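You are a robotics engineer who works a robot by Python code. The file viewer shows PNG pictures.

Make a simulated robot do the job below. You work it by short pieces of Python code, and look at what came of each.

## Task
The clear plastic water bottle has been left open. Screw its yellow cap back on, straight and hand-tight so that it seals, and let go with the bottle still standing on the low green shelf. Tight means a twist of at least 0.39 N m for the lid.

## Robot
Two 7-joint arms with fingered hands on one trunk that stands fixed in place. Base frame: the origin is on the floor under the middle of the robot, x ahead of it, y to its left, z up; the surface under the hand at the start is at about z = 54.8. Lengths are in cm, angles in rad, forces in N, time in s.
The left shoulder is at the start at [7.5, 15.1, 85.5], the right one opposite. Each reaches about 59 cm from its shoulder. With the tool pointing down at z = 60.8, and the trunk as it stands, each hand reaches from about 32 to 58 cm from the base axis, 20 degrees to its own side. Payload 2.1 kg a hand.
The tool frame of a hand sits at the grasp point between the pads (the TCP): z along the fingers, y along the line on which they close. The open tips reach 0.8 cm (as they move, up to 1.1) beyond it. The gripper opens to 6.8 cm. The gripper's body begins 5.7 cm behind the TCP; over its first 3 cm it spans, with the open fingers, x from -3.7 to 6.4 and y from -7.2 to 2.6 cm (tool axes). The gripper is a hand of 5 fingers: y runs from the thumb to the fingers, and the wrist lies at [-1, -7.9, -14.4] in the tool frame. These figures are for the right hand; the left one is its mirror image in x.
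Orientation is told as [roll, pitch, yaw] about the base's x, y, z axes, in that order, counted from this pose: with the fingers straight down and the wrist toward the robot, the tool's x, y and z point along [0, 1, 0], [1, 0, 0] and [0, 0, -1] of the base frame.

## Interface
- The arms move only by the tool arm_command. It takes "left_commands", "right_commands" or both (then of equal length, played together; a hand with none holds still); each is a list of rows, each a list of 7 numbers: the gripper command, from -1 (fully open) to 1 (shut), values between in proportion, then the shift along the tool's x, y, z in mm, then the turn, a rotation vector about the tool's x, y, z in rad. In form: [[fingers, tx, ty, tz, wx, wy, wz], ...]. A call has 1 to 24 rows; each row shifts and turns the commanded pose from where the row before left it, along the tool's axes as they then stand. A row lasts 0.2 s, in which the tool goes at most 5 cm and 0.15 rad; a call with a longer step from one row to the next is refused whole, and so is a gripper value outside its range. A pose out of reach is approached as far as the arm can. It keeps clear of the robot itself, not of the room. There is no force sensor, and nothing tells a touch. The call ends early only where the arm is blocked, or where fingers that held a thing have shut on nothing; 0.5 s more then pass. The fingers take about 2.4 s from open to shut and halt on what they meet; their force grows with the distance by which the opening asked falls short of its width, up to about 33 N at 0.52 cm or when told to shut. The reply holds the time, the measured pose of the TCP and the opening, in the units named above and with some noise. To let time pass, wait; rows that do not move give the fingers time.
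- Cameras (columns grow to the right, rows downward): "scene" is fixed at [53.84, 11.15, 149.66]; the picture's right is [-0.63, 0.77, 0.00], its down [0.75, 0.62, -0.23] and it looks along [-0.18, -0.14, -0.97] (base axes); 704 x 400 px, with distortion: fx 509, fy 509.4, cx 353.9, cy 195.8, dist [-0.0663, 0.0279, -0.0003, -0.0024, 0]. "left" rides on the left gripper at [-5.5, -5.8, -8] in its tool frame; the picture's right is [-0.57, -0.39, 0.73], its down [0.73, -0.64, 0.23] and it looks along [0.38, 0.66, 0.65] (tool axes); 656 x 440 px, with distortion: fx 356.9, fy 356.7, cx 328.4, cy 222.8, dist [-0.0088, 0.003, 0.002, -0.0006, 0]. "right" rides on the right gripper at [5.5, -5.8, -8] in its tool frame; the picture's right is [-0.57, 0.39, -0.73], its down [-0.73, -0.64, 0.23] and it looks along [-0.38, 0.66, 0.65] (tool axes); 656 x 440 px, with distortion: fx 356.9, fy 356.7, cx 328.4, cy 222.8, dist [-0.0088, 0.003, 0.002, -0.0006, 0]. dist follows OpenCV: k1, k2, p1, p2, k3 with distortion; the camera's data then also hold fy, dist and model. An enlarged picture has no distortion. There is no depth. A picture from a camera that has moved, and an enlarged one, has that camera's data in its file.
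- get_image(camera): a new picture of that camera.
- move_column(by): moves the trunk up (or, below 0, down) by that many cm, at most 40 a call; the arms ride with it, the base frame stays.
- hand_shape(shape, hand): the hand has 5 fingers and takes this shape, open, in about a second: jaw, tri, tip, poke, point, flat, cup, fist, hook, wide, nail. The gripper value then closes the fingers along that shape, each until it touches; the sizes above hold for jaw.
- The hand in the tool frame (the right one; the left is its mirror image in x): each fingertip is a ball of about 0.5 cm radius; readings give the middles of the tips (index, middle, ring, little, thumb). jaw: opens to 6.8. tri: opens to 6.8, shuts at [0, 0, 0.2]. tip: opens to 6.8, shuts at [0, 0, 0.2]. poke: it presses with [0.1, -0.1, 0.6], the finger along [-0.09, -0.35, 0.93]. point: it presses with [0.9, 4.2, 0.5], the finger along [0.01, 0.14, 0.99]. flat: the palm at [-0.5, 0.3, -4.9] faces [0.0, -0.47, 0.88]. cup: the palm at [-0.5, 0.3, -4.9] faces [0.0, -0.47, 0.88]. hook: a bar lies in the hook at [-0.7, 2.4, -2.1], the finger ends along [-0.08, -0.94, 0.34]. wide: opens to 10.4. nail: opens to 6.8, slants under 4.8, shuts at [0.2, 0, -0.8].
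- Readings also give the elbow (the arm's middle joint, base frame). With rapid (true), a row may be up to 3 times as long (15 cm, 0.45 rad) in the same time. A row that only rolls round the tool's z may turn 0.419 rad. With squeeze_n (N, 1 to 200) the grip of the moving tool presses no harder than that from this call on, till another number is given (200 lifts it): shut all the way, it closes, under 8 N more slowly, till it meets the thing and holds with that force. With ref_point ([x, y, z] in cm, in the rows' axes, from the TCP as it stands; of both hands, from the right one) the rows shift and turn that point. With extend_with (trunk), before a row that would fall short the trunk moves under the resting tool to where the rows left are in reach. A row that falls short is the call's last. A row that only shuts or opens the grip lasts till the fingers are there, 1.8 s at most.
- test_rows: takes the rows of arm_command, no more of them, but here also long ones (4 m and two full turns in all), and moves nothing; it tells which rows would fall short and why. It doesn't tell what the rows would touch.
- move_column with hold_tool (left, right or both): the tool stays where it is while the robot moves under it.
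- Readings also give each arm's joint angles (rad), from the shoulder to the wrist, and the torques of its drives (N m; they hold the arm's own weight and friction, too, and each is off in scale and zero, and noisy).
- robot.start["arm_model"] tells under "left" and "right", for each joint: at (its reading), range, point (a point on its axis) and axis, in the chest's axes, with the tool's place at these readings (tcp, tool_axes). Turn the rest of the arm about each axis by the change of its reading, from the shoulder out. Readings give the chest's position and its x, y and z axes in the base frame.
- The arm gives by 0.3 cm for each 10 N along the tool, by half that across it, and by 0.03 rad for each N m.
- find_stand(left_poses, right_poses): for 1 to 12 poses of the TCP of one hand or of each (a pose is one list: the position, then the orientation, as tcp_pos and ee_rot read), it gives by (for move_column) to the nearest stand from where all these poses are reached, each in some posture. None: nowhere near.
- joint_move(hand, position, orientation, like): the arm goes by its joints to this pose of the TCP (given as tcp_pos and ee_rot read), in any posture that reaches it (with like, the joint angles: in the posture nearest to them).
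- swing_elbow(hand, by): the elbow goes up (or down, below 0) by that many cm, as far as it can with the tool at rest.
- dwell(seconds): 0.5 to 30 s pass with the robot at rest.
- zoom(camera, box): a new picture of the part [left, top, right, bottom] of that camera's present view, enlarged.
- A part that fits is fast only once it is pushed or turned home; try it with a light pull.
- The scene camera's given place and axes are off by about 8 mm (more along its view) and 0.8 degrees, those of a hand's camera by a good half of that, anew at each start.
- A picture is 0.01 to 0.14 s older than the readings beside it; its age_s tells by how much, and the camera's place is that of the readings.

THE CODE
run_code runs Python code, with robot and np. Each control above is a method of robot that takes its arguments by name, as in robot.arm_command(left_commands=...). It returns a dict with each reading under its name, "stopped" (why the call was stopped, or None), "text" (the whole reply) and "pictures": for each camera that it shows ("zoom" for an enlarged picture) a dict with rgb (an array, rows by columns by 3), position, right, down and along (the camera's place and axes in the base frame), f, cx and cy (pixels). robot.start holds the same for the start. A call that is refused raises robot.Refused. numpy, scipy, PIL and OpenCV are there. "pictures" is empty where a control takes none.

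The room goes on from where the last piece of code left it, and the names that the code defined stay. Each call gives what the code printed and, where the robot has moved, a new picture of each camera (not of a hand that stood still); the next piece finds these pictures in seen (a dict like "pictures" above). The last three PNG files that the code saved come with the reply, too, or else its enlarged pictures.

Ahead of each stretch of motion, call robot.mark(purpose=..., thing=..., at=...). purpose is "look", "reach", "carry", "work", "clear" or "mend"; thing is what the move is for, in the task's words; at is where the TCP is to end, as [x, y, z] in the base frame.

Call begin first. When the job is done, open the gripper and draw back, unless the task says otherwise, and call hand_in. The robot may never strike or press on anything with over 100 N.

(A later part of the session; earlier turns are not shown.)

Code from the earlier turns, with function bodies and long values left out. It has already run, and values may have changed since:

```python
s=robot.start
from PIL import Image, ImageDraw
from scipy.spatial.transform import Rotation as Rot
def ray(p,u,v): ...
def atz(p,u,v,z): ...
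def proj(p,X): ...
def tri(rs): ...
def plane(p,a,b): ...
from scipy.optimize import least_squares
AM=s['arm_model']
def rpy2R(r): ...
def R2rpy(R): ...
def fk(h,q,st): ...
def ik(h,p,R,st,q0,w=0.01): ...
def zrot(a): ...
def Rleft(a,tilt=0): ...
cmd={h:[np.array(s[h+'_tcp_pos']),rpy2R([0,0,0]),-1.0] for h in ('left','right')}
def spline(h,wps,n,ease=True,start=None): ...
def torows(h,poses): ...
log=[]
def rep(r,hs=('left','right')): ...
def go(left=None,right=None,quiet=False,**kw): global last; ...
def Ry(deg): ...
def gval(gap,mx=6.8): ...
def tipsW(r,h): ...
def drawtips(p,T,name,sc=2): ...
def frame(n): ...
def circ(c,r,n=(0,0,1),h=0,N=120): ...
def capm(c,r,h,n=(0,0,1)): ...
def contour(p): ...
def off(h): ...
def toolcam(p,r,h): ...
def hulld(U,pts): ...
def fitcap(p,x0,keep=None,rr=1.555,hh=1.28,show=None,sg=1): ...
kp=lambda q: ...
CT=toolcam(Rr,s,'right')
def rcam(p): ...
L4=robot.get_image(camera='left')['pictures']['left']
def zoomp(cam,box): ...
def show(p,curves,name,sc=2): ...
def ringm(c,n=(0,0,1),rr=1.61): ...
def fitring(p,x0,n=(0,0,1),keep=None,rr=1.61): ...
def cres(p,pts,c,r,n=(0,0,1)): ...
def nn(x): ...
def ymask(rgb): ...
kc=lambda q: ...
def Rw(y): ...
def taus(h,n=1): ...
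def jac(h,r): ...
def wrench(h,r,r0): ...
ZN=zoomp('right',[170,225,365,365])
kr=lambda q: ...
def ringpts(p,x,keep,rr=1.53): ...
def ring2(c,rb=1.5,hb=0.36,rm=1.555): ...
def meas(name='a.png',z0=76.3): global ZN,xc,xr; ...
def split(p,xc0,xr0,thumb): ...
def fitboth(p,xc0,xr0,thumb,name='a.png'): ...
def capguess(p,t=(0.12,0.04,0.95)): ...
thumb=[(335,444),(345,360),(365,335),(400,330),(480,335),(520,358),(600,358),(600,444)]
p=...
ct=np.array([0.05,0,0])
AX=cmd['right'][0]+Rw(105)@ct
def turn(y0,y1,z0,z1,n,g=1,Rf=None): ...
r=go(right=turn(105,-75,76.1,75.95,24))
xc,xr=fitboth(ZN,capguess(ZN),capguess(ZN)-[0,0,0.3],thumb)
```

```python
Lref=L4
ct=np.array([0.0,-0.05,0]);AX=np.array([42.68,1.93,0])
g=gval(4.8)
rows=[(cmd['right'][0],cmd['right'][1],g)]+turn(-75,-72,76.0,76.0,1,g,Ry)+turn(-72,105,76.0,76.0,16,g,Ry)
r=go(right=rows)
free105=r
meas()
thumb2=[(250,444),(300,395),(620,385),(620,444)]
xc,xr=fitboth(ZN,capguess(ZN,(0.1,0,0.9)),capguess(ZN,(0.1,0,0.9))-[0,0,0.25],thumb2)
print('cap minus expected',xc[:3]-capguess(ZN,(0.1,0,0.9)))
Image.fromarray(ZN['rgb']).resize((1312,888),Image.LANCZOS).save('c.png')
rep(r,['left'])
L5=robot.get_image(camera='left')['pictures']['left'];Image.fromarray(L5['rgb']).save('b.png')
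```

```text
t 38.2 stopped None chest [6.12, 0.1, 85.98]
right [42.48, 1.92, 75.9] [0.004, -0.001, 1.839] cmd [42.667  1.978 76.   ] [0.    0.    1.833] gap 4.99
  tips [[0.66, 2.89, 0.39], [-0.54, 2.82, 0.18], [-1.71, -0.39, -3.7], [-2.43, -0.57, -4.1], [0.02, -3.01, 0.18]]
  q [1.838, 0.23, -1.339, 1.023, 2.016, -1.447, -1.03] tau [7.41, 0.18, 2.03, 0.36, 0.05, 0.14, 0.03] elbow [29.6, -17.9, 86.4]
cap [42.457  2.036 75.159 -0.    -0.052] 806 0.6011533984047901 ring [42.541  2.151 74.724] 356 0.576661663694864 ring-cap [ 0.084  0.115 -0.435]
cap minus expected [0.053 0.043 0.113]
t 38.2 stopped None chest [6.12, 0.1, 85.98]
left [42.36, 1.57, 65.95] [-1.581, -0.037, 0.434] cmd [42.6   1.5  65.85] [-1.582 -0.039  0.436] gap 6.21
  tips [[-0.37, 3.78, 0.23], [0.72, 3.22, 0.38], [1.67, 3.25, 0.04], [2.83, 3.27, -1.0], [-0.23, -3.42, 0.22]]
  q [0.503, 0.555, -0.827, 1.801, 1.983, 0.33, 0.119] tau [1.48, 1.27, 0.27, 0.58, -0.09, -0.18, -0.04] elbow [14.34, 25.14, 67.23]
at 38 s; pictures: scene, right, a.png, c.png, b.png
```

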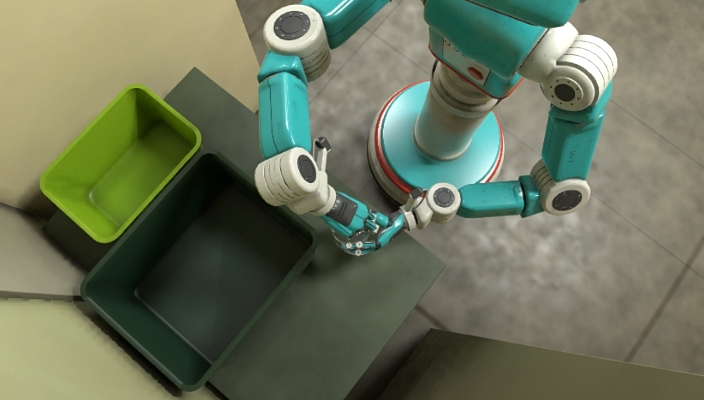

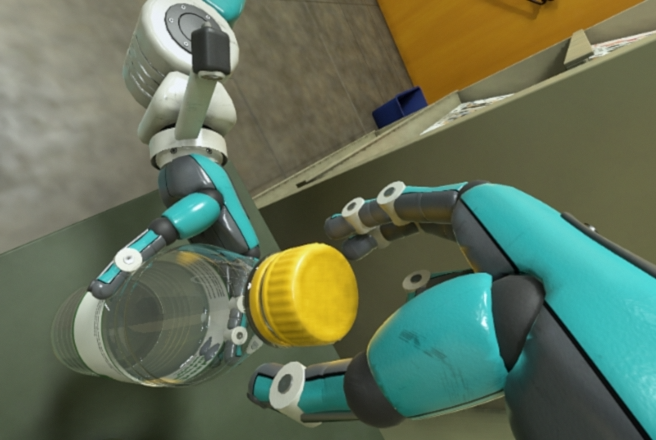

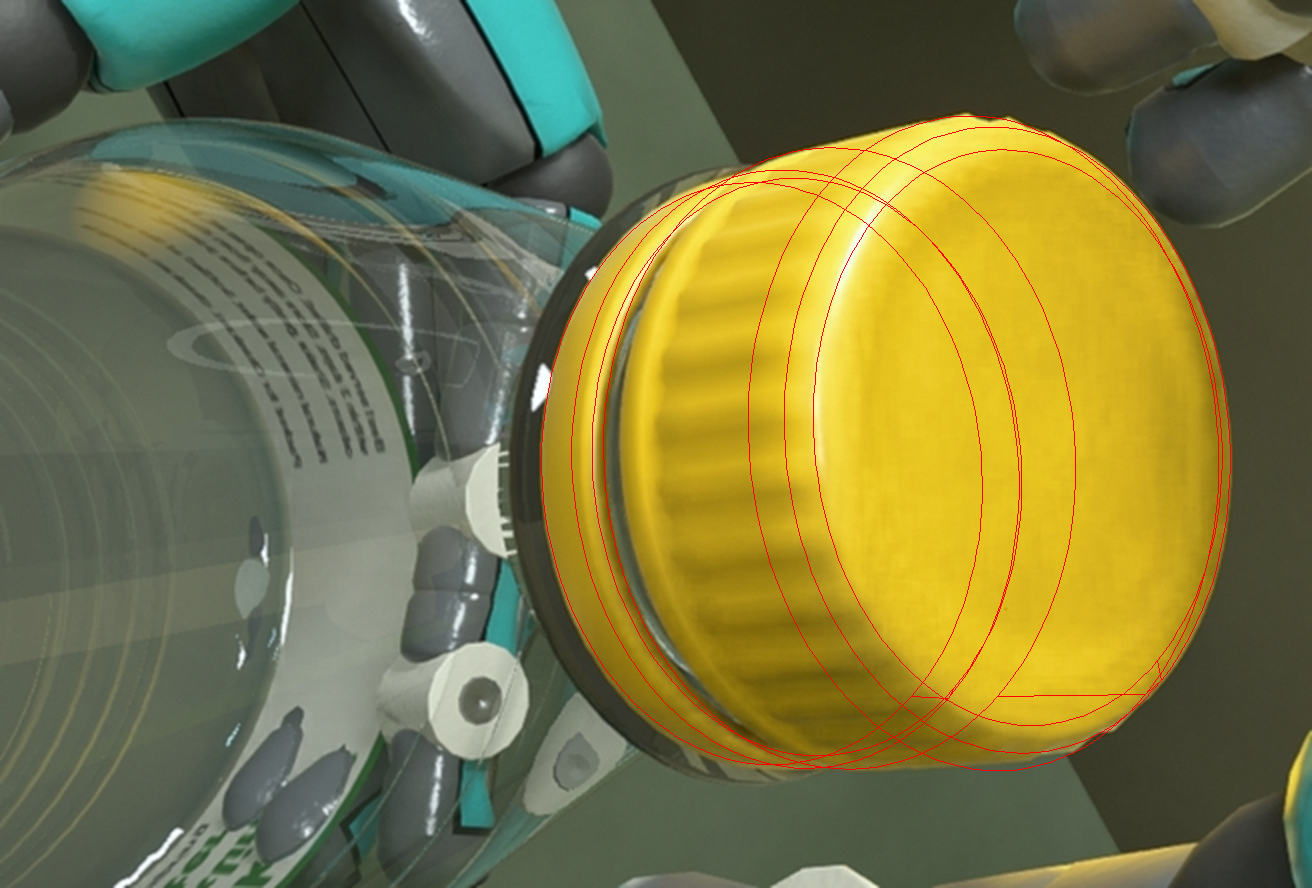

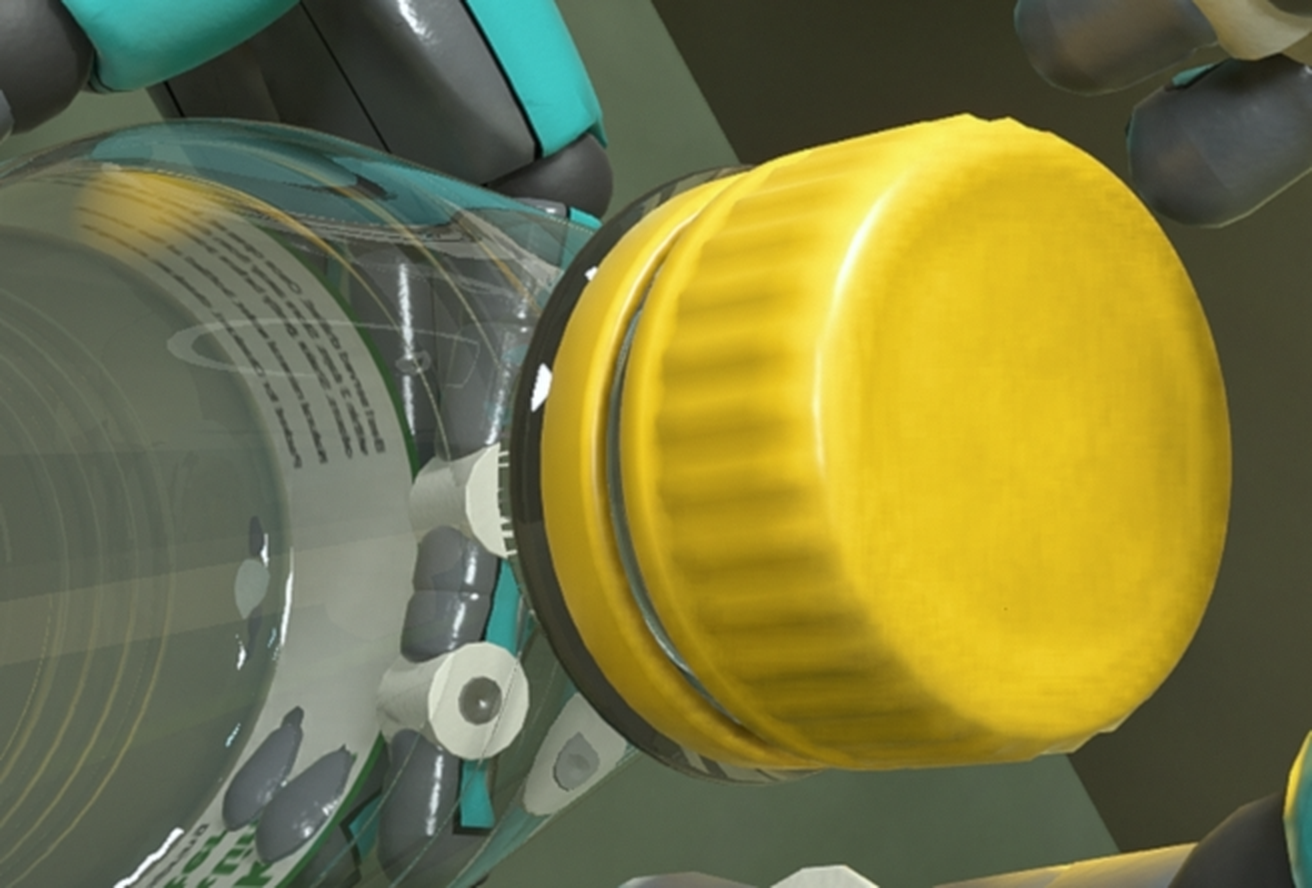

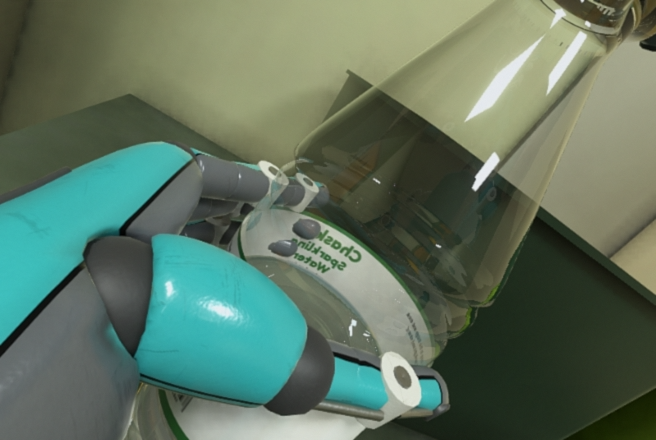

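```python
AX=AX+[0.04,0.03,0]
r=go(right=turn(105,105,76.07,76.07,1,g,Ry)+turn(105,105,76.07,76.07,1,1,Ry)+turn(105,20,76.07,76.0,11,1,Ry),squeeze_n=33)
meas()
rep(r,['left'])
L6=robot.get_image(camera='left')['pictures']['left'];Image.fromarray(L6['rgb']).save('b.png')
```

```text
t 43.1 stopped None chest [6.03, 0.1, 85.9]
right [42.48, 1.91, 75.88] [-0.002, -0.005, 0.354] cmd [42.767  1.977 76.   ] [0.    0.    0.349] gap 2.0
  tips [[0.56, 1.21, 0.3], [-0.7, 1.15, 0.22], [-1.62, -0.11, -4.26], [-2.51, -0.37, -4.59], [-0.59, -1.96, 0.09]]
  q [2.107, 0.38, -1.707, 1.749, 1.241, -1.169, 1.131] tau [7.4, -0.02, 3.58, -0.62, -0.28, 0.31, 0.19] elbow [27.85, -20.84, 91.22]
t 43.1 stopped None chest [6.03, 0.1, 85.9]
left [42.32, 1.61, 65.97] [-1.585, -0.034, 0.431] cmd [42.6   1.5  65.85] [-1.582 -0.039  0.436] gap 6.2
  tips [[-0.37, 3.78, 0.23], [0.72, 3.22, 0.38], [1.67, 3.25, 0.04], [2.72, 3.05, -0.99], [-0.23, -3.42, 0.22]]
  q [0.504, 0.56, -0.827, 1.808, 1.991, 0.328, 0.117] tau [2.26, 1.73, 0.13, 0.76, -0.08, -0.04, -0.16] elbow [14.1, 25.26, 67.25]
at 43 s; pictures: scene, right, a.png, b.png
```

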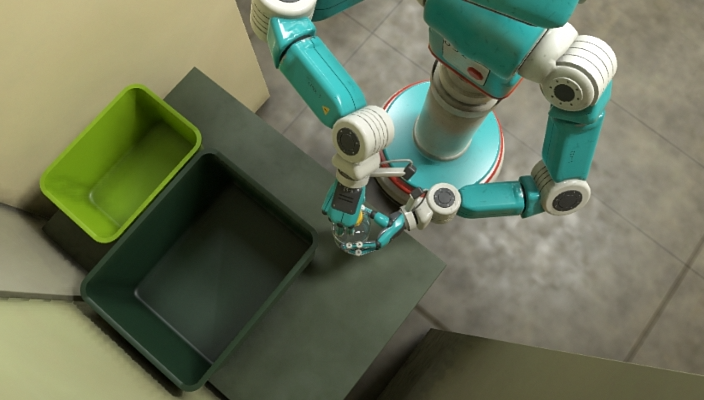

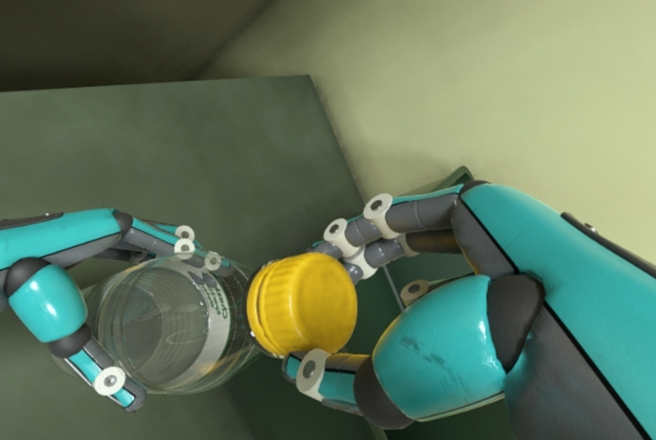

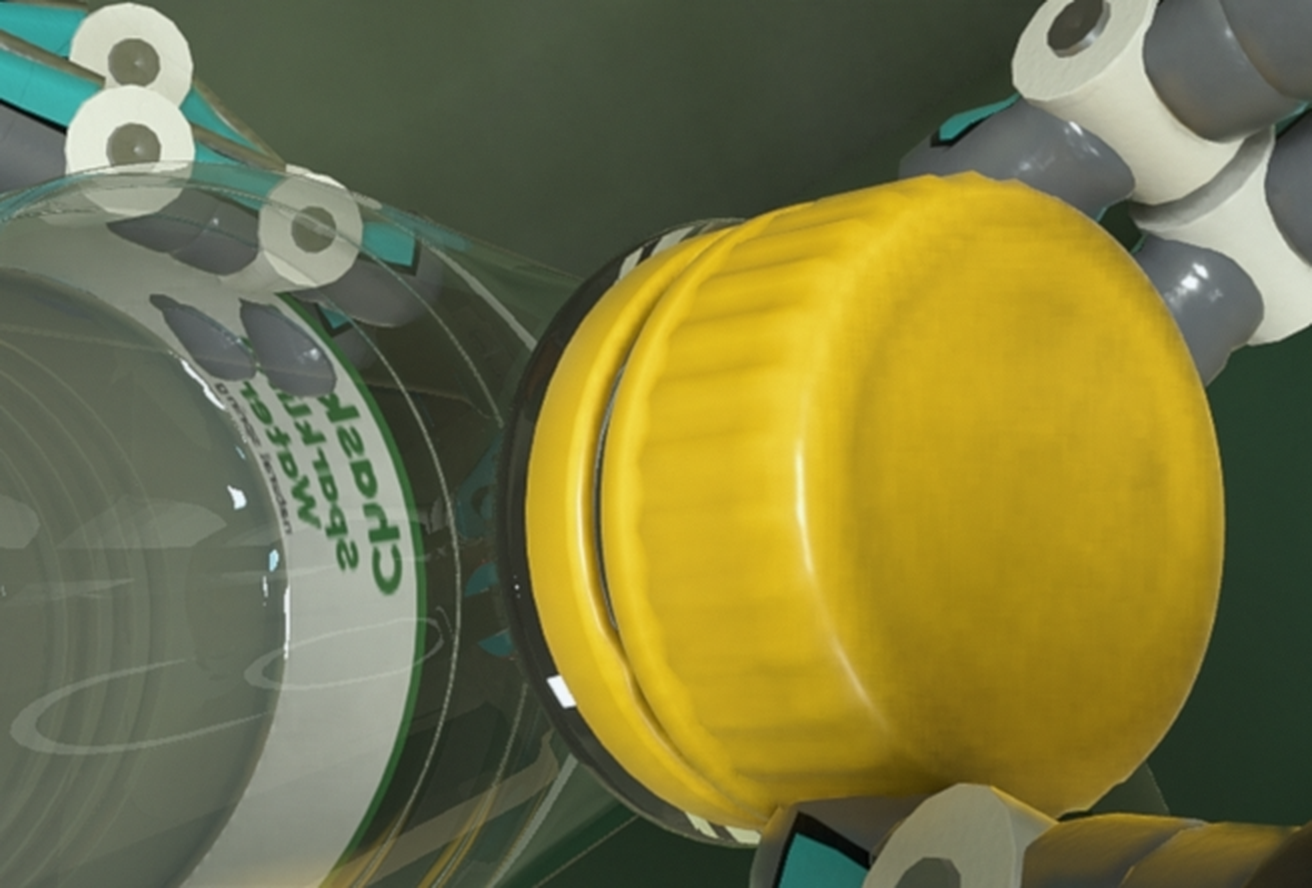

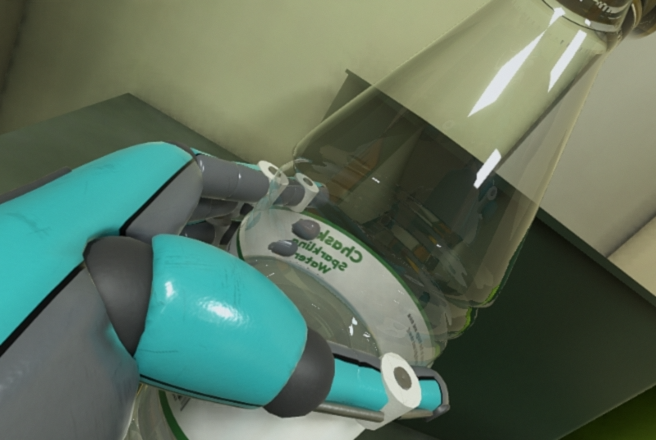

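```python
ZNp=ZN
r=go(right=turn(20,-5,76.0,75.99,4,1,Ry))
meas()
rep(r,['left'])
L7=robot.get_image(camera='left')['pictures']['left'];Image.fromarray(L7['rgb']).save('b.png')
```

```text
t 44.8 stopped None chest [6.07, 0.11, 85.88]
right [42.62, 1.96, 75.85] [0.004, -0.007, -0.079] cmd [42.77   1.956 75.99 ] [ 0.     0.    -0.087] gap 1.94
  tips [[0.59, 0.86, 0.04], [-0.7, 1.15, 0.22], [-1.62, -0.11, -4.26], [-2.51, -0.37, -4.59], [-1.43, -1.75, -0.14]]
  q [2.149, 0.244, -1.747, 1.693, 1.215, -1.41, 1.581] tau [8.82, 1.75, 3.86, -1.1, -0.48, -0.49, 0.13] elbow [28.3, -18.0, 92.12]
t 44.8 stopped None chest [6.07, 0.11, 85.88]
left [42.32, 1.46, 66.03] [-1.585, -0.035, 0.425] cmd [42.6   1.5  65.85] [-1.582 -0.039  0.436] gap 6.2
  tips [[-0.37, 3.78, 0.23], [0.6, 3.21, 0.42], [1.76, 3.29, 0.03], [2.72, 3.05, -0.99], [0.06, -3.41, 0.22]]
  q [0.506, 0.56, -0.829, 1.808, 1.993, 0.325, 0.115] tau [2.55, 2.4, 0.67, 0.22, 0.1, 0.55, -0.15] elbow [14.1, 25.26, 67.25]
at 45 s; pictures: scene, right, a.png, b.png
```

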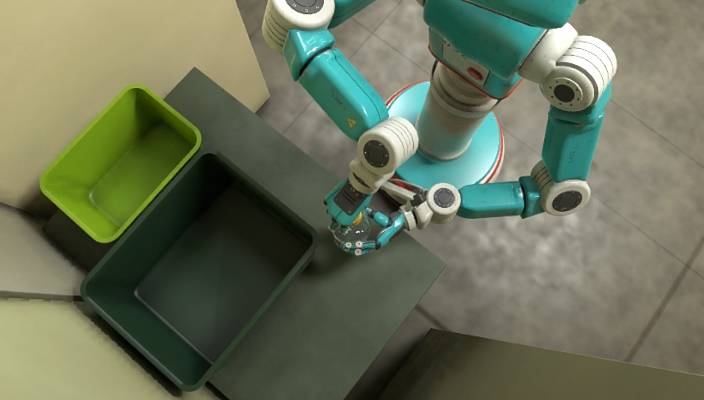

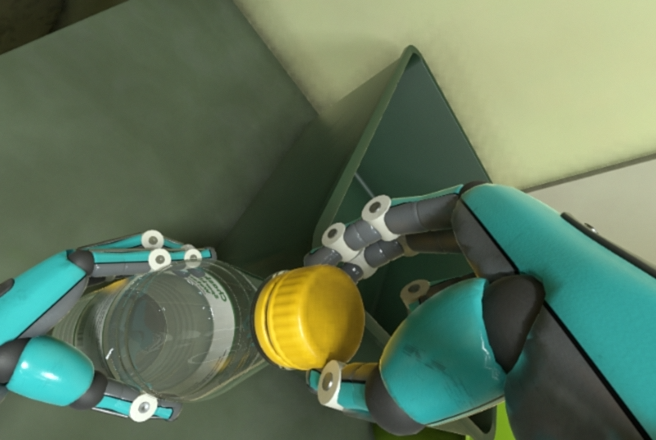

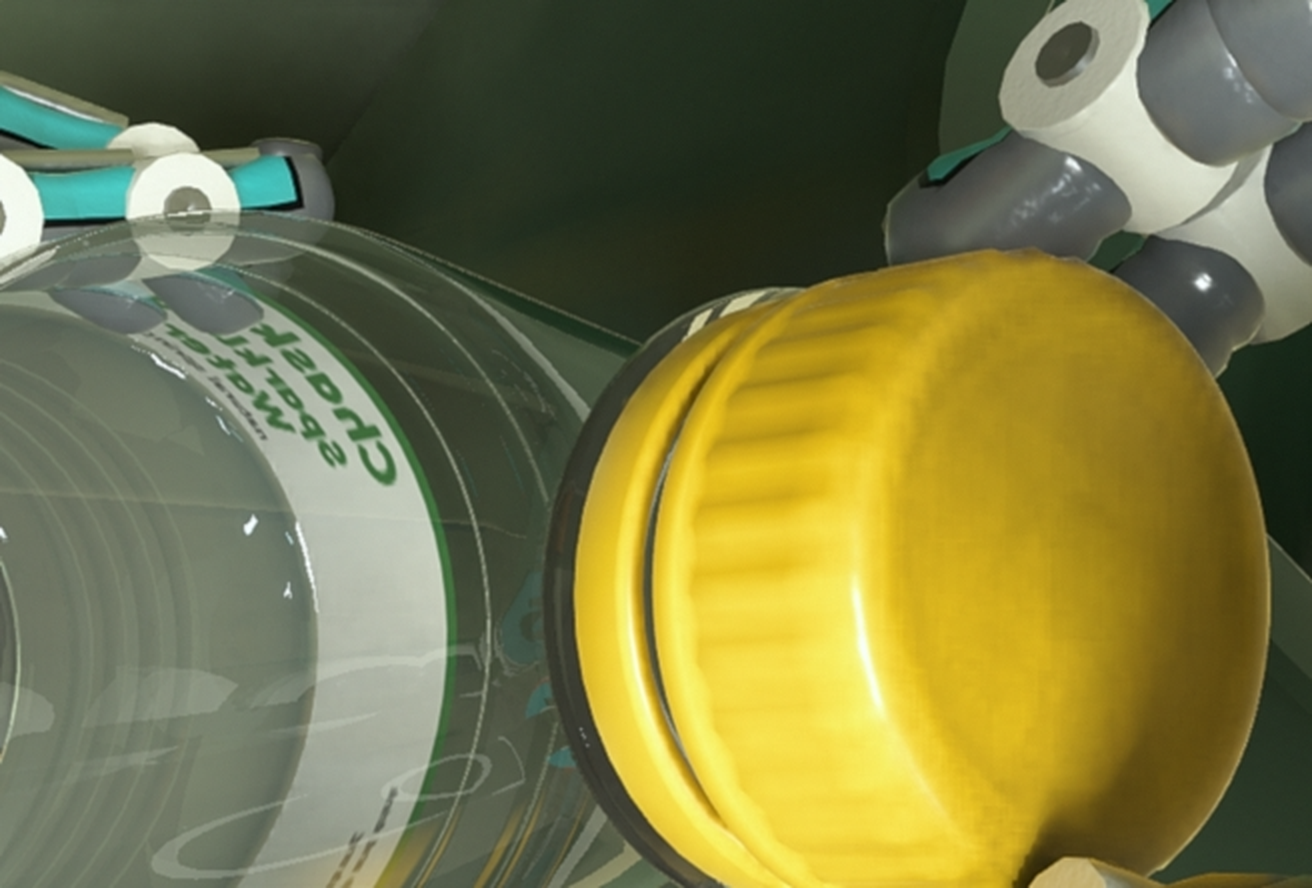

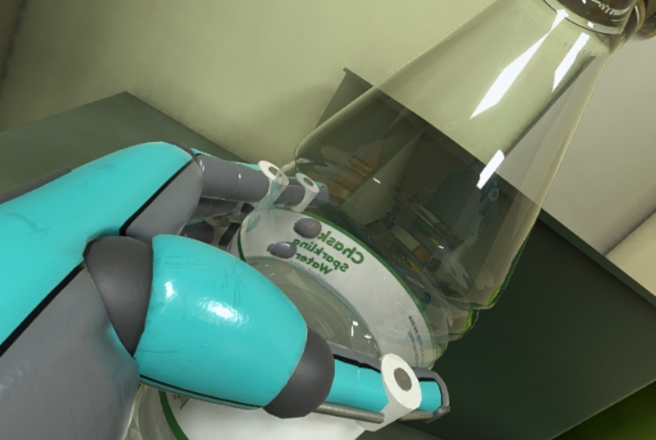

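```python
for i,r_ in enumerate(log):
    if i>=6: print(i,r_['time'],'L wrench',wrench('left',r_,free105),'L rot',r_['left_ee_rot'])
# gravity model for the right arm from free poses
def links(h,r):
    m=AM[h];q=r[h+'_joint angles'];p,R,pts=fk(h,q,r);J=jac(h,r);ax=J[:,3:]
    C=[(pts[2]+pts[3])/2,(pts[4]+pts[5])/2,pts[6],(pts[6]+p)/2];last_j=[2,4,5,6]
    A=np.zeros((7,4))
    for k,(c,lj) in enumerate(zip(C,last_j)):
        for j in range(lj+1): A[j,k]=ax[j]@np.cross((c-pts[j])/100,[0,0,9.81])
    return A
fr=[s,log[0],log[1],log[3],log[4],log[5],log[6],log[8],free105]
w=1/np.array([.4,.4,.25,.25,.04,.04,.02])
A=np.concatenate([links('right',x)*w[:,None] for x in fr]);b=np.concatenate([np.array(x['right_joint torques'])*w for x in fr])
mass=np.linalg.lstsq(A,b,rcond=None)[0];print(mass)
res=np.array([np.array(x['right_joint torques'])-links('right',x)@mass for x in fr]);print(res);bias=res.mean(0);sd=res.std(0)
def wr(r,c=(0,0,0.3)):
    J=jac('right',r);t=np.array(r['right_joint torques'])-links('right',r)@mass-bias
    d=rpy2R(r['right_ee_rot'])@np.array(c)/100
    J=np.c_[J[:,:3]+np.cross(J[:,3:],d),J[:,3:]];Pi=np.linalg.pinv(J/sd[:,None])
    return Pi@(t/sd),np.linalg.norm(Pi,axis=1)
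print(wr(log[-4]));print(wr(log[-2],(-0.2,-0.35,0.3)));print(wr(log[-1],(-0.55,-0.5,0.3)))
print(log[-1]['text'][-900:])
```

```text
6 24.1 L wrench [ 0.464 -1.557  0.563  0.111  0.254  0.077] L rot [-1.584, -0.038, 0.436]
7 25.5 L wrench [ 1.404 -3.89   2.31   0.524  0.82   0.286] L rot [-1.584, -0.04, 0.436]
8 26.6 L wrench [-1.394 -1.161  1.844  0.479  0.645  0.306] L rot [-1.584, -0.037, 0.435]
9 27.6 L wrench [-0.69  -1.15   1.82   0.492  0.66   0.249] L rot [-1.584, -0.037, 0.435]
10 28.5 L wrench [ 1.86  -2.743  0.457  0.227  0.233  0.138] L rot [-1.584, -0.037, 0.435]
11 33.6 L wrench [-4.894 -2.802  2.409  0.44   0.439  0.435] L rot [-1.585, -0.033, 0.434]
12 38.2 L wrench [0. 0. 0. 0. 0. 0.] L rot [-1.581, -0.037, 0.434]
13 43.1 L wrench [-0.589 -0.57   3.095  0.573  0.693  0.325] L rot [-1.585, -0.034, 0.431]
14 44.8 L wrench [0.057 0.231 4.755 0.943 1.318 0.811] L rot [-1.585, -0.035, 0.425]
[ 2.056  1.209 -0.511  0.617]
[[-0.04   0.326 -0.029 -0.308 -0.031 -0.008 -0.008]
 [-0.039 -0.406 -0.109 -0.395 -0.03   0.004  0.002]
 [-0.297 -0.519 -0.098 -0.186 -0.09   0.003  0.012]
 [ 0.083 -0.13   0.208 -0.034 -0.022 -0.039  0.002]
 [-0.036  0.053  0.069 -0.197 -0.022  0.01   0.002]
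 [ 0.073  0.191  0.04  -0.097 -0.012  0.01  -0.008]
 [ 0.014  0.534 -0.152 -0.114 -0.007 -0.018  0.032]
 [-0.148  0.051  0.164 -0.051 -0.009  0.007  0.033]
 [ 0.354  0.17   0.006  0.131 -0.112  0.071  0.012]]
(array([ 4.216,  2.486, -3.91 ,  0.004,  0.036, -0.048]), array([2.218, 2.43 , 0.514, 0.336, 0.33 , 0.239]))
(array([-1.823,  0.419,  3.397,  0.087, -0.21 , -0.154]), array([1.03 , 1.417, 0.425, 0.211, 0.167, 0.083]))
(array([-4.057, -4.939,  8.453,  0.36 , -0.211, -0.018]), array([0.969, 1.472, 0.423, 0.217, 0.156, 0.115]))
78, 0.23], [0.6, 3.21, 0.42], [1.76, 3.29, 0.03], [2.72, 3.05, -0.99], [0.06, -3.41, 0.22]]
left_joint angles: [0.506, 0.56, -0.829, 1.808, 1.993, 0.325, 0.115]
left_joint torques: [2.55, 2.4, 0.67, 0.22, 0.1, 0.55, -0.15]
left_elbow: [14.1, 25.26, 67.25]
right_tcp_pos: [42.62, 1.96, 75.85]
right_ee_rot: [0.004, -0.007, -0.079]
right_finger_gap: 1.94
right_shape: tri
right_fingertips: [[0.59, 0.86, 0.04], [-0.7, 1.15, 0.22], [-1.62, -0.11, -4.26], [-2.51, -0.37, -4.59], [-1.43, -1.75, -0.14]]
right_joint angles: [2.149, 0.244, -1.747, 1.693, 1.215, -1.41, 1.581]
right_joint torques: [8.82, 1.75, 3.86, -1.1, -0.48, -0.49, 0.13]
right_elbow: [28.3, -18.0, 92.12]
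right joints allow a turn about the tool's z of: [1.396, -2.269]
trunk travel left (down, up): [-9.9, 80.5]
chest position: [6.07, 0.11, 85.88]
chest axes: [[0.9678, -0.0002, -0.2518], [0.0, 1.0, -0.0007], [0.2518, 0.0007, 0.9678]]
at 45 s; pictures: none, as the robot has not moved
```

```python
robot.mark(purpose='work',thing='yellow cap',at=[41.6,2.45,75.8])
g=-1.0
rows=[(cmd['right'][0],cmd['right'][1],gval(5.0))]+turn(-5,60,76.0,76.8,7,g,Ry)
r=go(right=rows);fr.append(r)
r=robot.hand_shape(shape='jaw',hand='right');last=r;rep(r);fr.append(r)
ZN=zoomp('right',[170,225,365,365]);ZN60=ZN
Image.fromarray(ZN['rgb']).resize((1312,888),Image.LANCZOS).save('a.png')
L8=robot.get_image(camera='left')['pictures']['left'];Image.fromarray(L8['rgb']).save('b.png')
```

```text
t 48.2 stopped None chest [5.99, 0.09, 85.89]
right [42.63, 1.95, 76.71] [0.002, 0.001, 1.048] cmd [42.745  2.003 76.8  ] [0.    0.    1.047] gap 6.17
  tips [[0.65, 3.76, 0.22], [-0.61, 3.87, 0.24], [-1.55, -0.55, -3.76], [-2.36, -0.57, -4.06], [0.01, -3.96, 0.11]]
  q [1.981, 0.449, -1.543, 1.553, 1.665, -1.026, 0.077] tau [6.02, -0.2, 2.35, -0.74, -0.06, 0.23, -0.01] elbow [28.0, -22.23, 88.87]
t 49.3 stopped None chest [5.99, 0.09, 85.89]
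left [42.22, 1.57, 66.03] [-1.584, -0.034, 0.434] cmd [42.6   1.5  65.85] [-1.582 -0.039  0.436] gap 6.16
  tips [[-0.37, 3.78, 0.23], [0.69, 3.15, 0.33], [1.69, 3.25, 0.17], [2.72, 3.05, -0.99], [0.03, -3.33, 0.18]]
  q [0.504, 0.559, -0.831, 1.806, 1.995, 0.333, 0.112] tau [2.38, 1.68, 0.33, 0.64, -0.07, -0.01, -0.13] elbow [14.1, 25.26, 67.25]
right [42.63, 1.95, 76.71] [0.002, 0.001, 1.048] cmd [42.745  2.003 76.8  ] [0.    0.    1.047] gap 6.18
  tips [[0.44, 3.77, 0.21], [-0.69, 3.96, 0.22], [-1.89, 3.29, 0.1], [-2.88, 3.1, -0.92], [0.01, -3.96, 0.11]]
  q [1.981, 0.449, -1.543, 1.553, 1.665, -1.026, 0.077] tau [6.48, 0.19, 2.57, -0.34, -0.01, 0.23, 0.0] elbow [28.0, -22.23, 88.87]
at 51 s; pictures: scene, right, a.png, b.png
```

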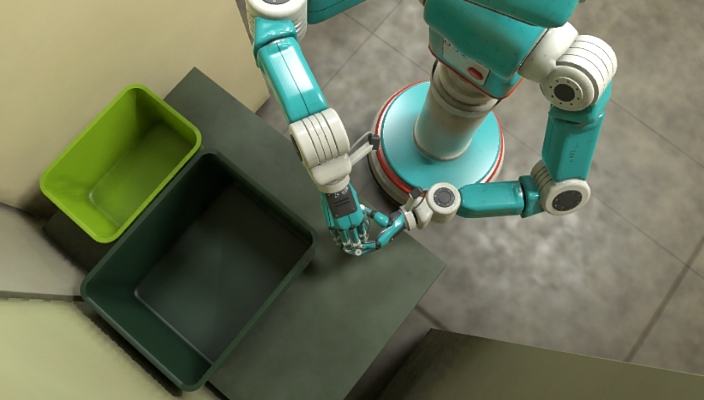

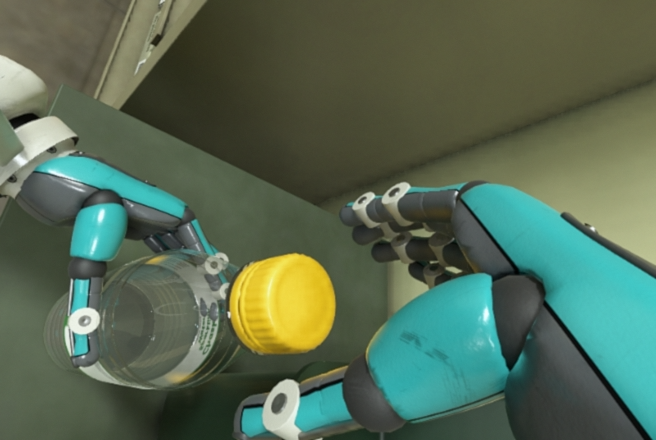

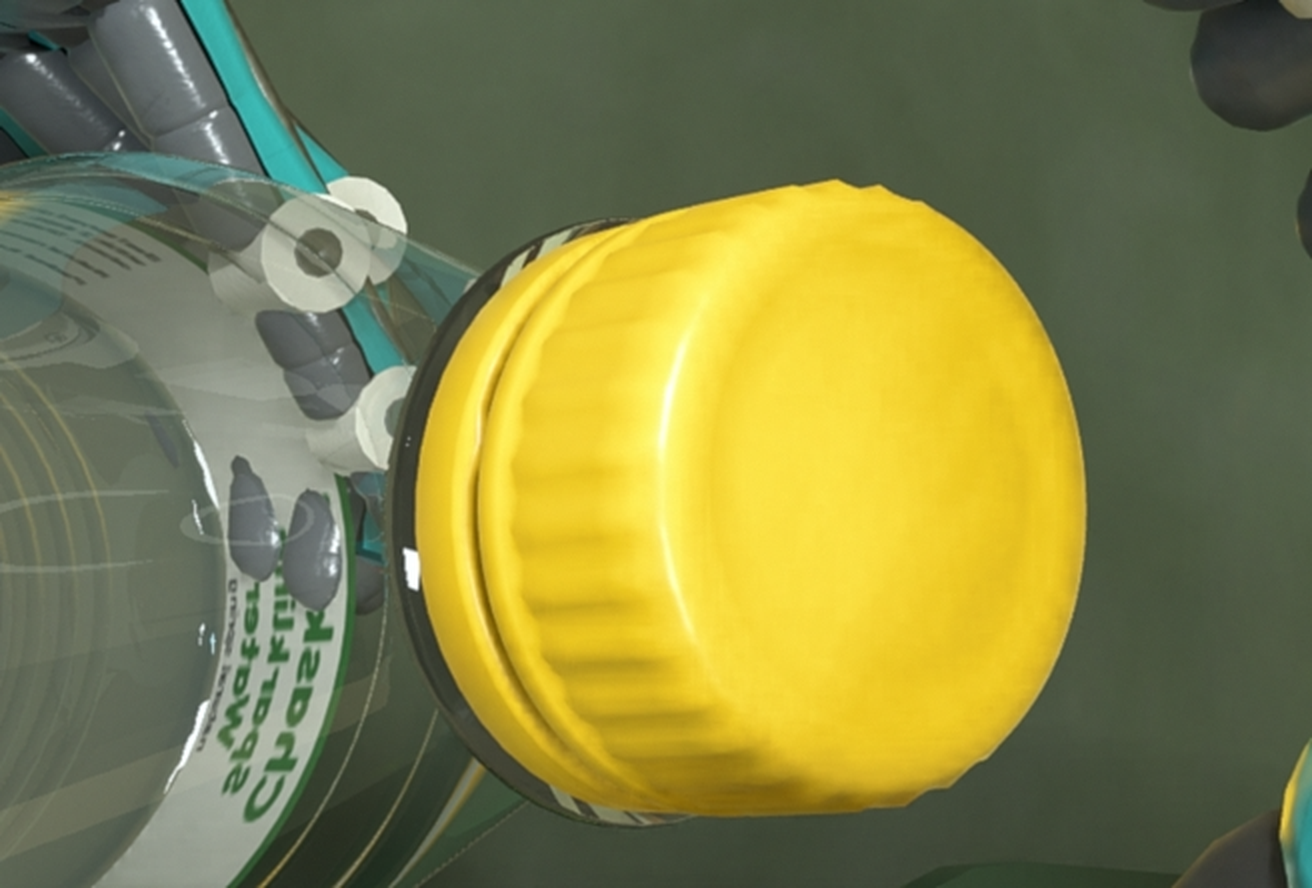

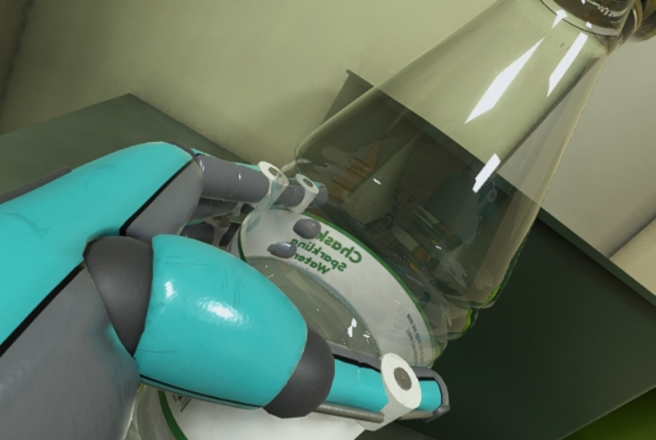

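```python
from scipy.ndimage import map_coordinates,gaussian_filter1d
def fitasm(p,t0,keep=None,name='a.png'):
    q=contour(p)[::2]
    if keep is not None: q=q[keep(q)]
    M=lambda x:np.r_[capm(x[:3],1.555,1.28),ring2(x[:3]-[0,0,x[3]],1.535,0.36)]
    f=lambda x:hulld(proj(p,M(x)),q)+0.3
    o=least_squares(f,np.r_[capguess(p,t0),0.15],loss='soft_l1');o=least_squares(f,o.x,loss='cauchy',f_scale=0.7);x=o.x
    v=x[:3]-p['position'];t=CT['position']+sum(CT[k]*(v@p[k]) for k in ('right','down','along'))
    print('cap',x,'in tool',t,np.median(abs(o.fun)))
    if name: show(p,[M(x)],name)
    return x,t
def ribs(p,c):
    a0=np.degrees(np.arctan2(*(p['position']-c)[[1,0]]));a=np.arange(a0-50,a0+50,0.25);hs=np.linspace(0.4,0.85,12)
    P=np.array([[c+[1.54*np.cos(np.radians(t)),1.54*np.sin(np.radians(t)),h] for t in a] for h in hs])
    U=proj(p,P.reshape(-1,3));I=map_coordinates(p['rgb'][...,1].astype(float),[U[:,1],U[:,0]],order=1).reshape(len(hs),-1).mean(0)
    I=I/gaussian_filter1d(I,20)-1
    amp={N:(I*np.exp(1j*N*np.radians(a))).sum() for N in range(28,50)};N=max(amp,key=lambda k:abs(amp[k]))
    return N,np.degrees(np.angle(amp[36]))/36,abs(amp[36])
x60,t60=fitasm(ZN60,(0,0,1.7));print(ribs(ZN60,x60[:3]))
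```

```text
cap [42.518  1.764 75.154  0.196] in tool [ 0.045 -0.227  1.651] 0.424797139561133
(32, np.float64(-4.503939998159348), np.float64(4.4566918336677155))
at 51 s; pictures: a.png
```

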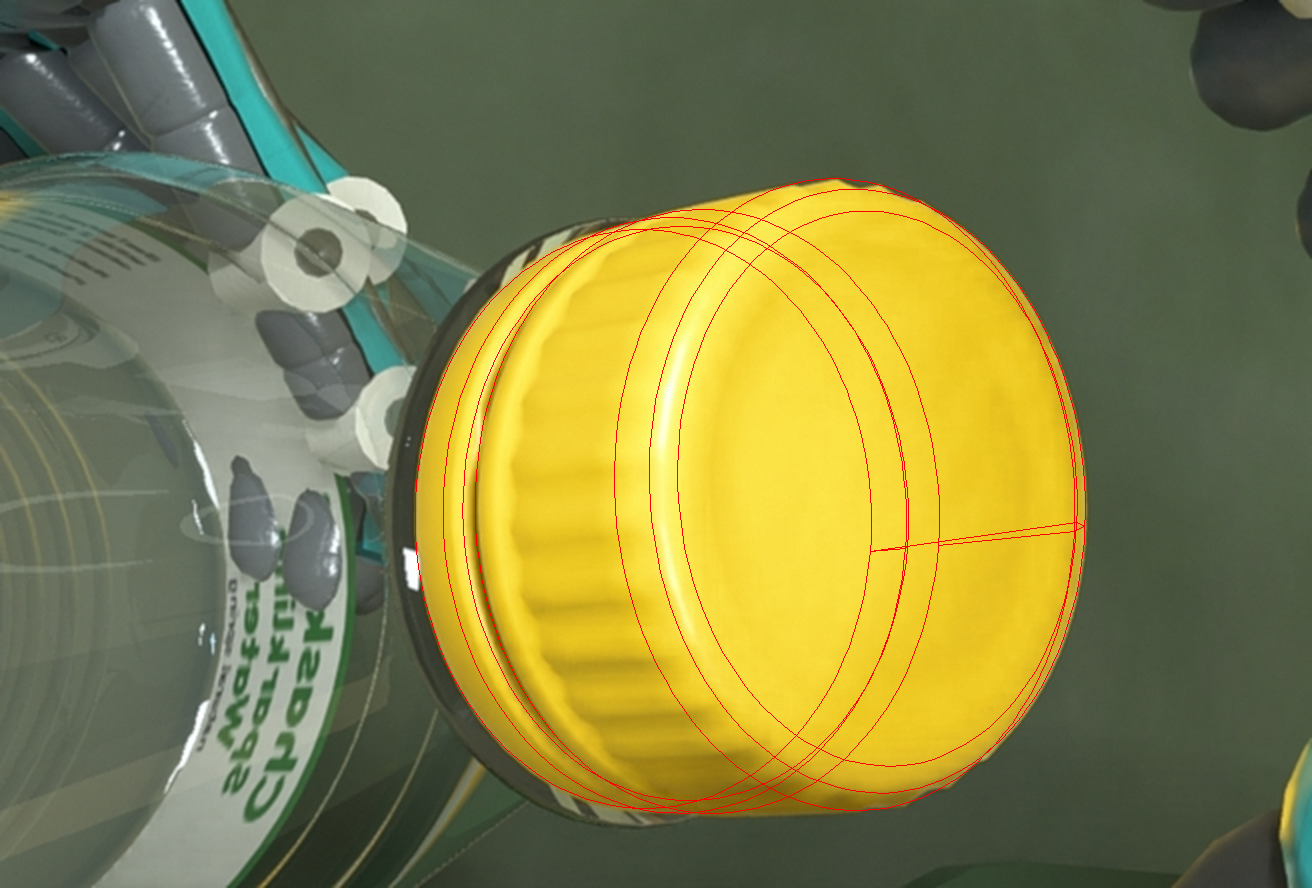

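```python
def ribs(p,c,N=32):
    a0=np.degrees(np.arctan2(*(p['position']-c)[[1,0]]));a=np.arange(a0-50,a0+35,0.25);hs=np.linspace(0.4,0.85,12)
    P=np.array([[c+[1.54*np.cos(np.radians(t)),1.54*np.sin(np.radians(t)),h] for t in a] for h in hs])
    U=proj(p,P.reshape(-1,3));I=map_coordinates(p['rgb'][...,1].astype(float),[U[:,1],U[:,0]],order=1).reshape(len(hs),-1).mean(0)
    I=I/gaussian_filter1d(I,20)-1;z=(I*np.hanning(len(I))*np.exp(1j*N*np.radians(a))).sum()
    return np.degrees(np.angle(z))/N,abs(z)
print(ribs(ZN60,x60[:3]))
CC=cmd['right'][0]+Ry(60)@np.array([-0.07,-0.33,1.651])
Rb=Rot.from_rotvec([0,0.12,0]).as_matrix()
def pose(y,t,g,C=None):
    R=Ry(y)@Rb;return ((CC if C is None else C)-R@np.array(t),R,g)
t0=[-1.08,-0.3,0.8]
rows=spline('right',[pose(60,t0,gval(4.8))],4)+[pose(60,t0,1.0)]
r=go(right=rows,squeeze_n=200)
box=[190,225,400,385]
ZN=zoomp('right',box);Image.fromarray(ZN['rgb']).resize((1312,888),Image.LANCZOS).save('a.png')
print(wr(r,(-1,-0.3,0.2)))
```

```text
(np.float64(1.4410780601488218), np.float64(2.495645418078806))
t 55.8 stopped None chest [5.94, 0.04, 85.97]
right [41.69, 2.39, 75.91] [0.12, -0.001, 1.05] cmd [41.945  2.431 76.073] [0.12  0.    1.047] gap 1.45
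  tips [[0.39, 0.79, 0.17], [-0.86, 1.43, 0.18], [-1.85, 1.25, -0.05], [-2.75, 0.76, -0.78], [0.27, -1.71, 0.14]]
  q [1.948, 0.454, -1.546, 1.531, 1.768, -1.004, 0.049] tau [6.75, 0.95, 2.55, -1.19, -0.37, 0.08, 0.0] elbow [27.82, -22.21, 87.94]
(array([ 2.835, -1.58 ,  0.825, -0.11 ,  0.156,  0.019]), array([1.403, 1.263, 0.43 , 0.201, 0.213, 0.092]))
at 56 s; pictures: scene, right, a.png
```

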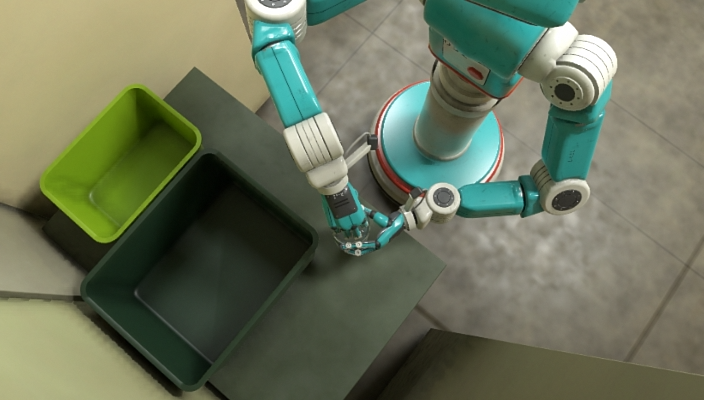

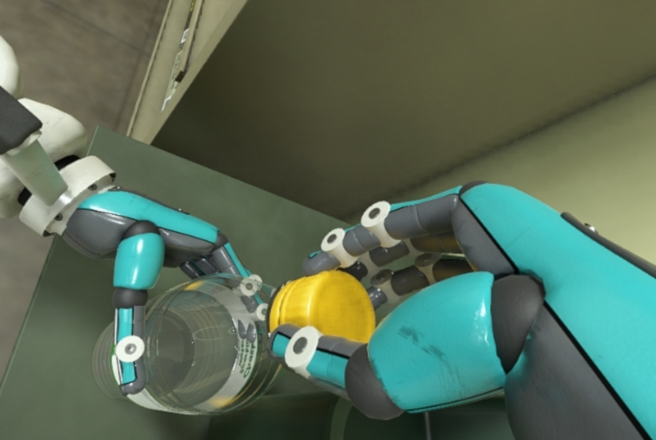

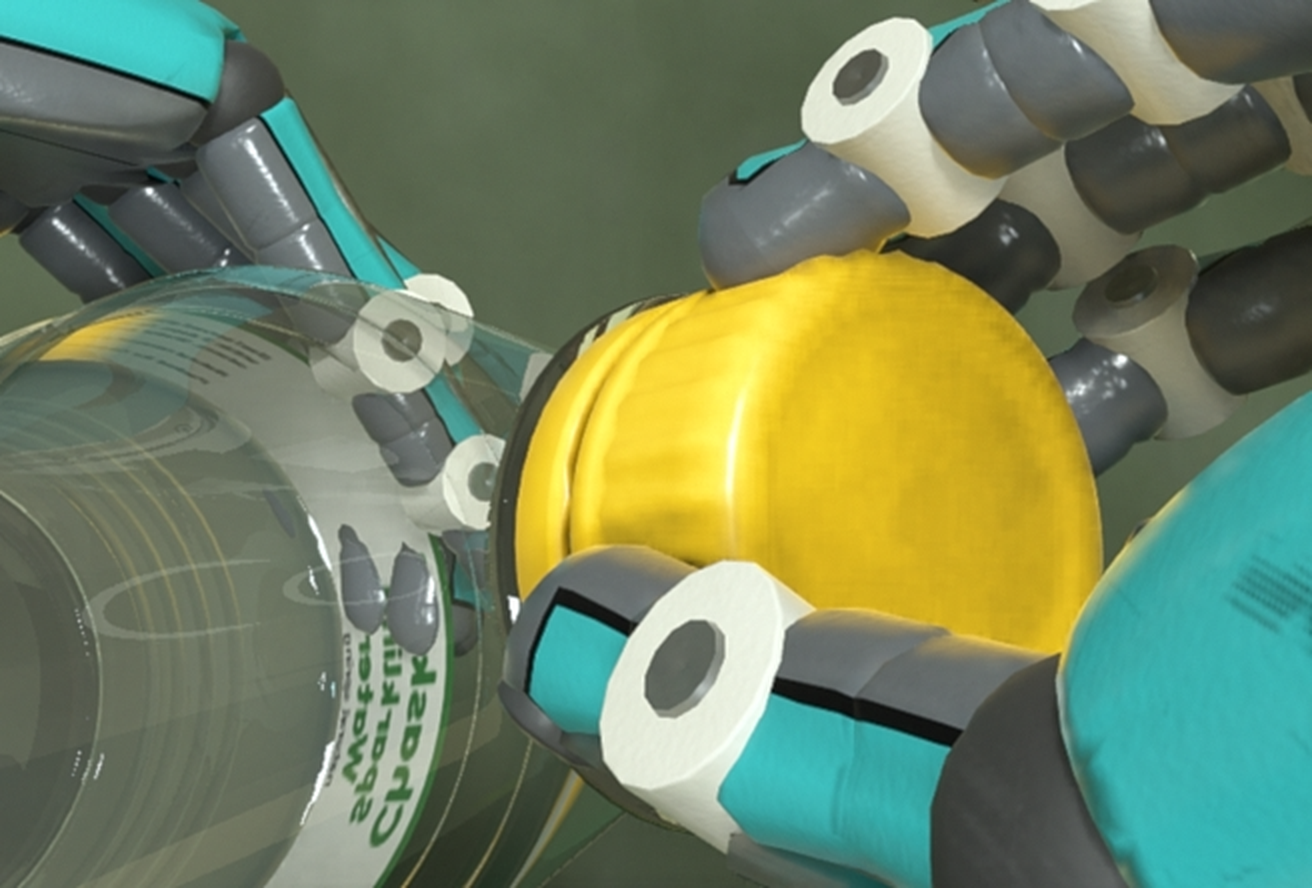

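```python
def twist(y0,y1,ta,tb,n):
    return [pose(y0+(y1-y0)*a,np.array(ta)+(np.array(tb)-ta)*a,1.0) for a in np.arange(1,n+1)/n]
def wr2(r,c):
    J=jac('right',r);t=np.array(r['right_joint torques'])-links('right',r)@mass-bias
    d=rpy2R(r['right_ee_rot'])@np.array(c)/100
    J=np.c_[J[:,:3]+np.cross(J[:,3:],d),J[:,3:]];sg=np.array([.4,.5,.3,.3,.08,.08,.03])
    A=np.r_[J/sg[:,None],np.eye(6)[3:5]/0.08];Pi=np.linalg.pinv(A)
    return Pi@np.r_[t/sg,0,0],np.linalg.norm(Pi,axis=1)[5]
print(wr2(log[13],(-0.2,-0.35,0.3)),wr2(log[14],(-0.55,-0.5,0.3)),wr2(last,(-1,-0.3,0.2)),sep='\n')
t1=[-1.3,-0.33,0.8]
r=go(right=twist(60,38,t0,t1,4));rep(r,['left'])
ZN=zoomp('right',box);Image.fromarray(ZN['rgb']).resize((1312,888),Image.LANCZOS).save('a.png')
print(wr2(r,(-1.3,-0.3,0.2)))
Image.fromarray(robot.get_image(camera='left')['pictures']['left']['rgb']).save('b.png')
```

```text
(array([-0.756,  0.996,  3.672, -0.005, -0.014, -0.149]), np.float64(0.05602692160037106))
(array([-2.712, -2.655,  8.585,  0.016, -0.002, -0.2  ]), np.float64(0.055138375670347343))
(array([ 1.878, -2.195,  0.606, -0.002,  0.005, -0.043]), np.float64(0.05969582241879744))
t 57.5 stopped stopped in row 4 (right hand): the held thing left the tool; the commanded pose is now the measured one chest [5.94, 0.04, 85.97]
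right [42.09, 2.82, 75.87] [0.122, -0.001, 0.671] cmd [42.165  2.827 76.099] [0.12  0.    0.663] gap 0.0
  tips [[0.38, -0.57, -0.05], [-0.65, -0.23, -0.01], [-1.74, 0.21, -0.16], [-2.76, -0.13, -0.85], [1.15, 0.96, -0.8]]
  q [2.032, 0.452, -1.648, 1.679, 1.473, -0.965, 0.679] tau [6.23, 0.72, 2.45, 0.01, 0.16, -0.2, 0.06] elbow [27.98, -22.22, 89.82]
time: 57.5
left_tcp_pos: [42.08, 1.22, 66.05]
left_ee_rot: [-1.585, -0.038, 0.43]
left_finger_gap: 6.28
left_shape: wide
left_fingertips: [[-0.26, 3.52, 0.29], [0.69, 3.15, 0.33], [1.81, 3.32, 0.11], [2.88, 3.59, -1.16], [0.08, -3.66, 0.11]]
left_joint angles: [0.506, 0.553, -0.84, 1.81, 1.998, 0.339, 0.103]
left_joint torques: [2.71, 2.35, 1.77, 0.58, -0.05, 0.39, 0.05]
left_elbow: [13.99, 25.01, 67.09]
right_tcp_pos: [42.09, 2.82, 75.87]
right_ee_rot: [0.122, -0.001, 0.671]
right_finger_gap: 0.0
right_shape: jaw
right_fingertips: [[0.38, -0.57, -0.05], [-0.65, -0.23, -0.01], [-1.74, 0.21, -0.16], [-2.76, -0.13, -0.85], [1.15, 0.96, -0.8]]
right_joint angles: [2.032, 0.452, -1.648, 1.679, 1.473, -0.965, 0.679]
right_joint torques: [6.23, 0.72, 2.45, 0.01, 0.16, -0.2, 0.06]
right_elbow: [27.98, -22.22, 89.82]
right joints allow a turn about the tool's z of: [2.094, -1.396]
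trunk travel left (down, up): [-9.9, 80.4]
chest position: [5.94, 0.04, 85.97]
chest axes: [[0.9682, 0.0001, -0.2503], [-0.0001, 1.0, -0.0003], [0.2503, 0.0004, 0.9682]]
stopped in row 4 (right hand): the held thing left the tool; the commanded pose is now the measured one
t 57.5 stopped stopped in row 4 (right hand): the held thing left the tool; the commanded pose is now the measured one chest [5.94, 0.04, 85.97]
left [42.08, 1.22, 66.05] [-1.585, -0.038, 0.43] cmd [42.6   1.5  65.85] [-1.582 -0.039  0.436] gap 6.28
  tips [[-0.26, 3.52, 0.29], [0.69, 3.15, 0.33], [1.81, 3.32, 0.11], [2.88, 3.59, -1.16], [0.08, -3.66, 0.11]]
  q [0.506, 0.553, -0.84, 1.81, 1.998, 0.339, 0.103] tau [2.71, 2.35, 1.77, 0.58, -0.05, 0.39, 0.05] elbow [13.99, 25.01, 67.09]
(array([-2.984, -2.607,  1.005,  0.01 , -0.009, -0.022]), np.float64(0.05917855715741558))
at 57 s; pictures: scene, right, a.png, b.png
```

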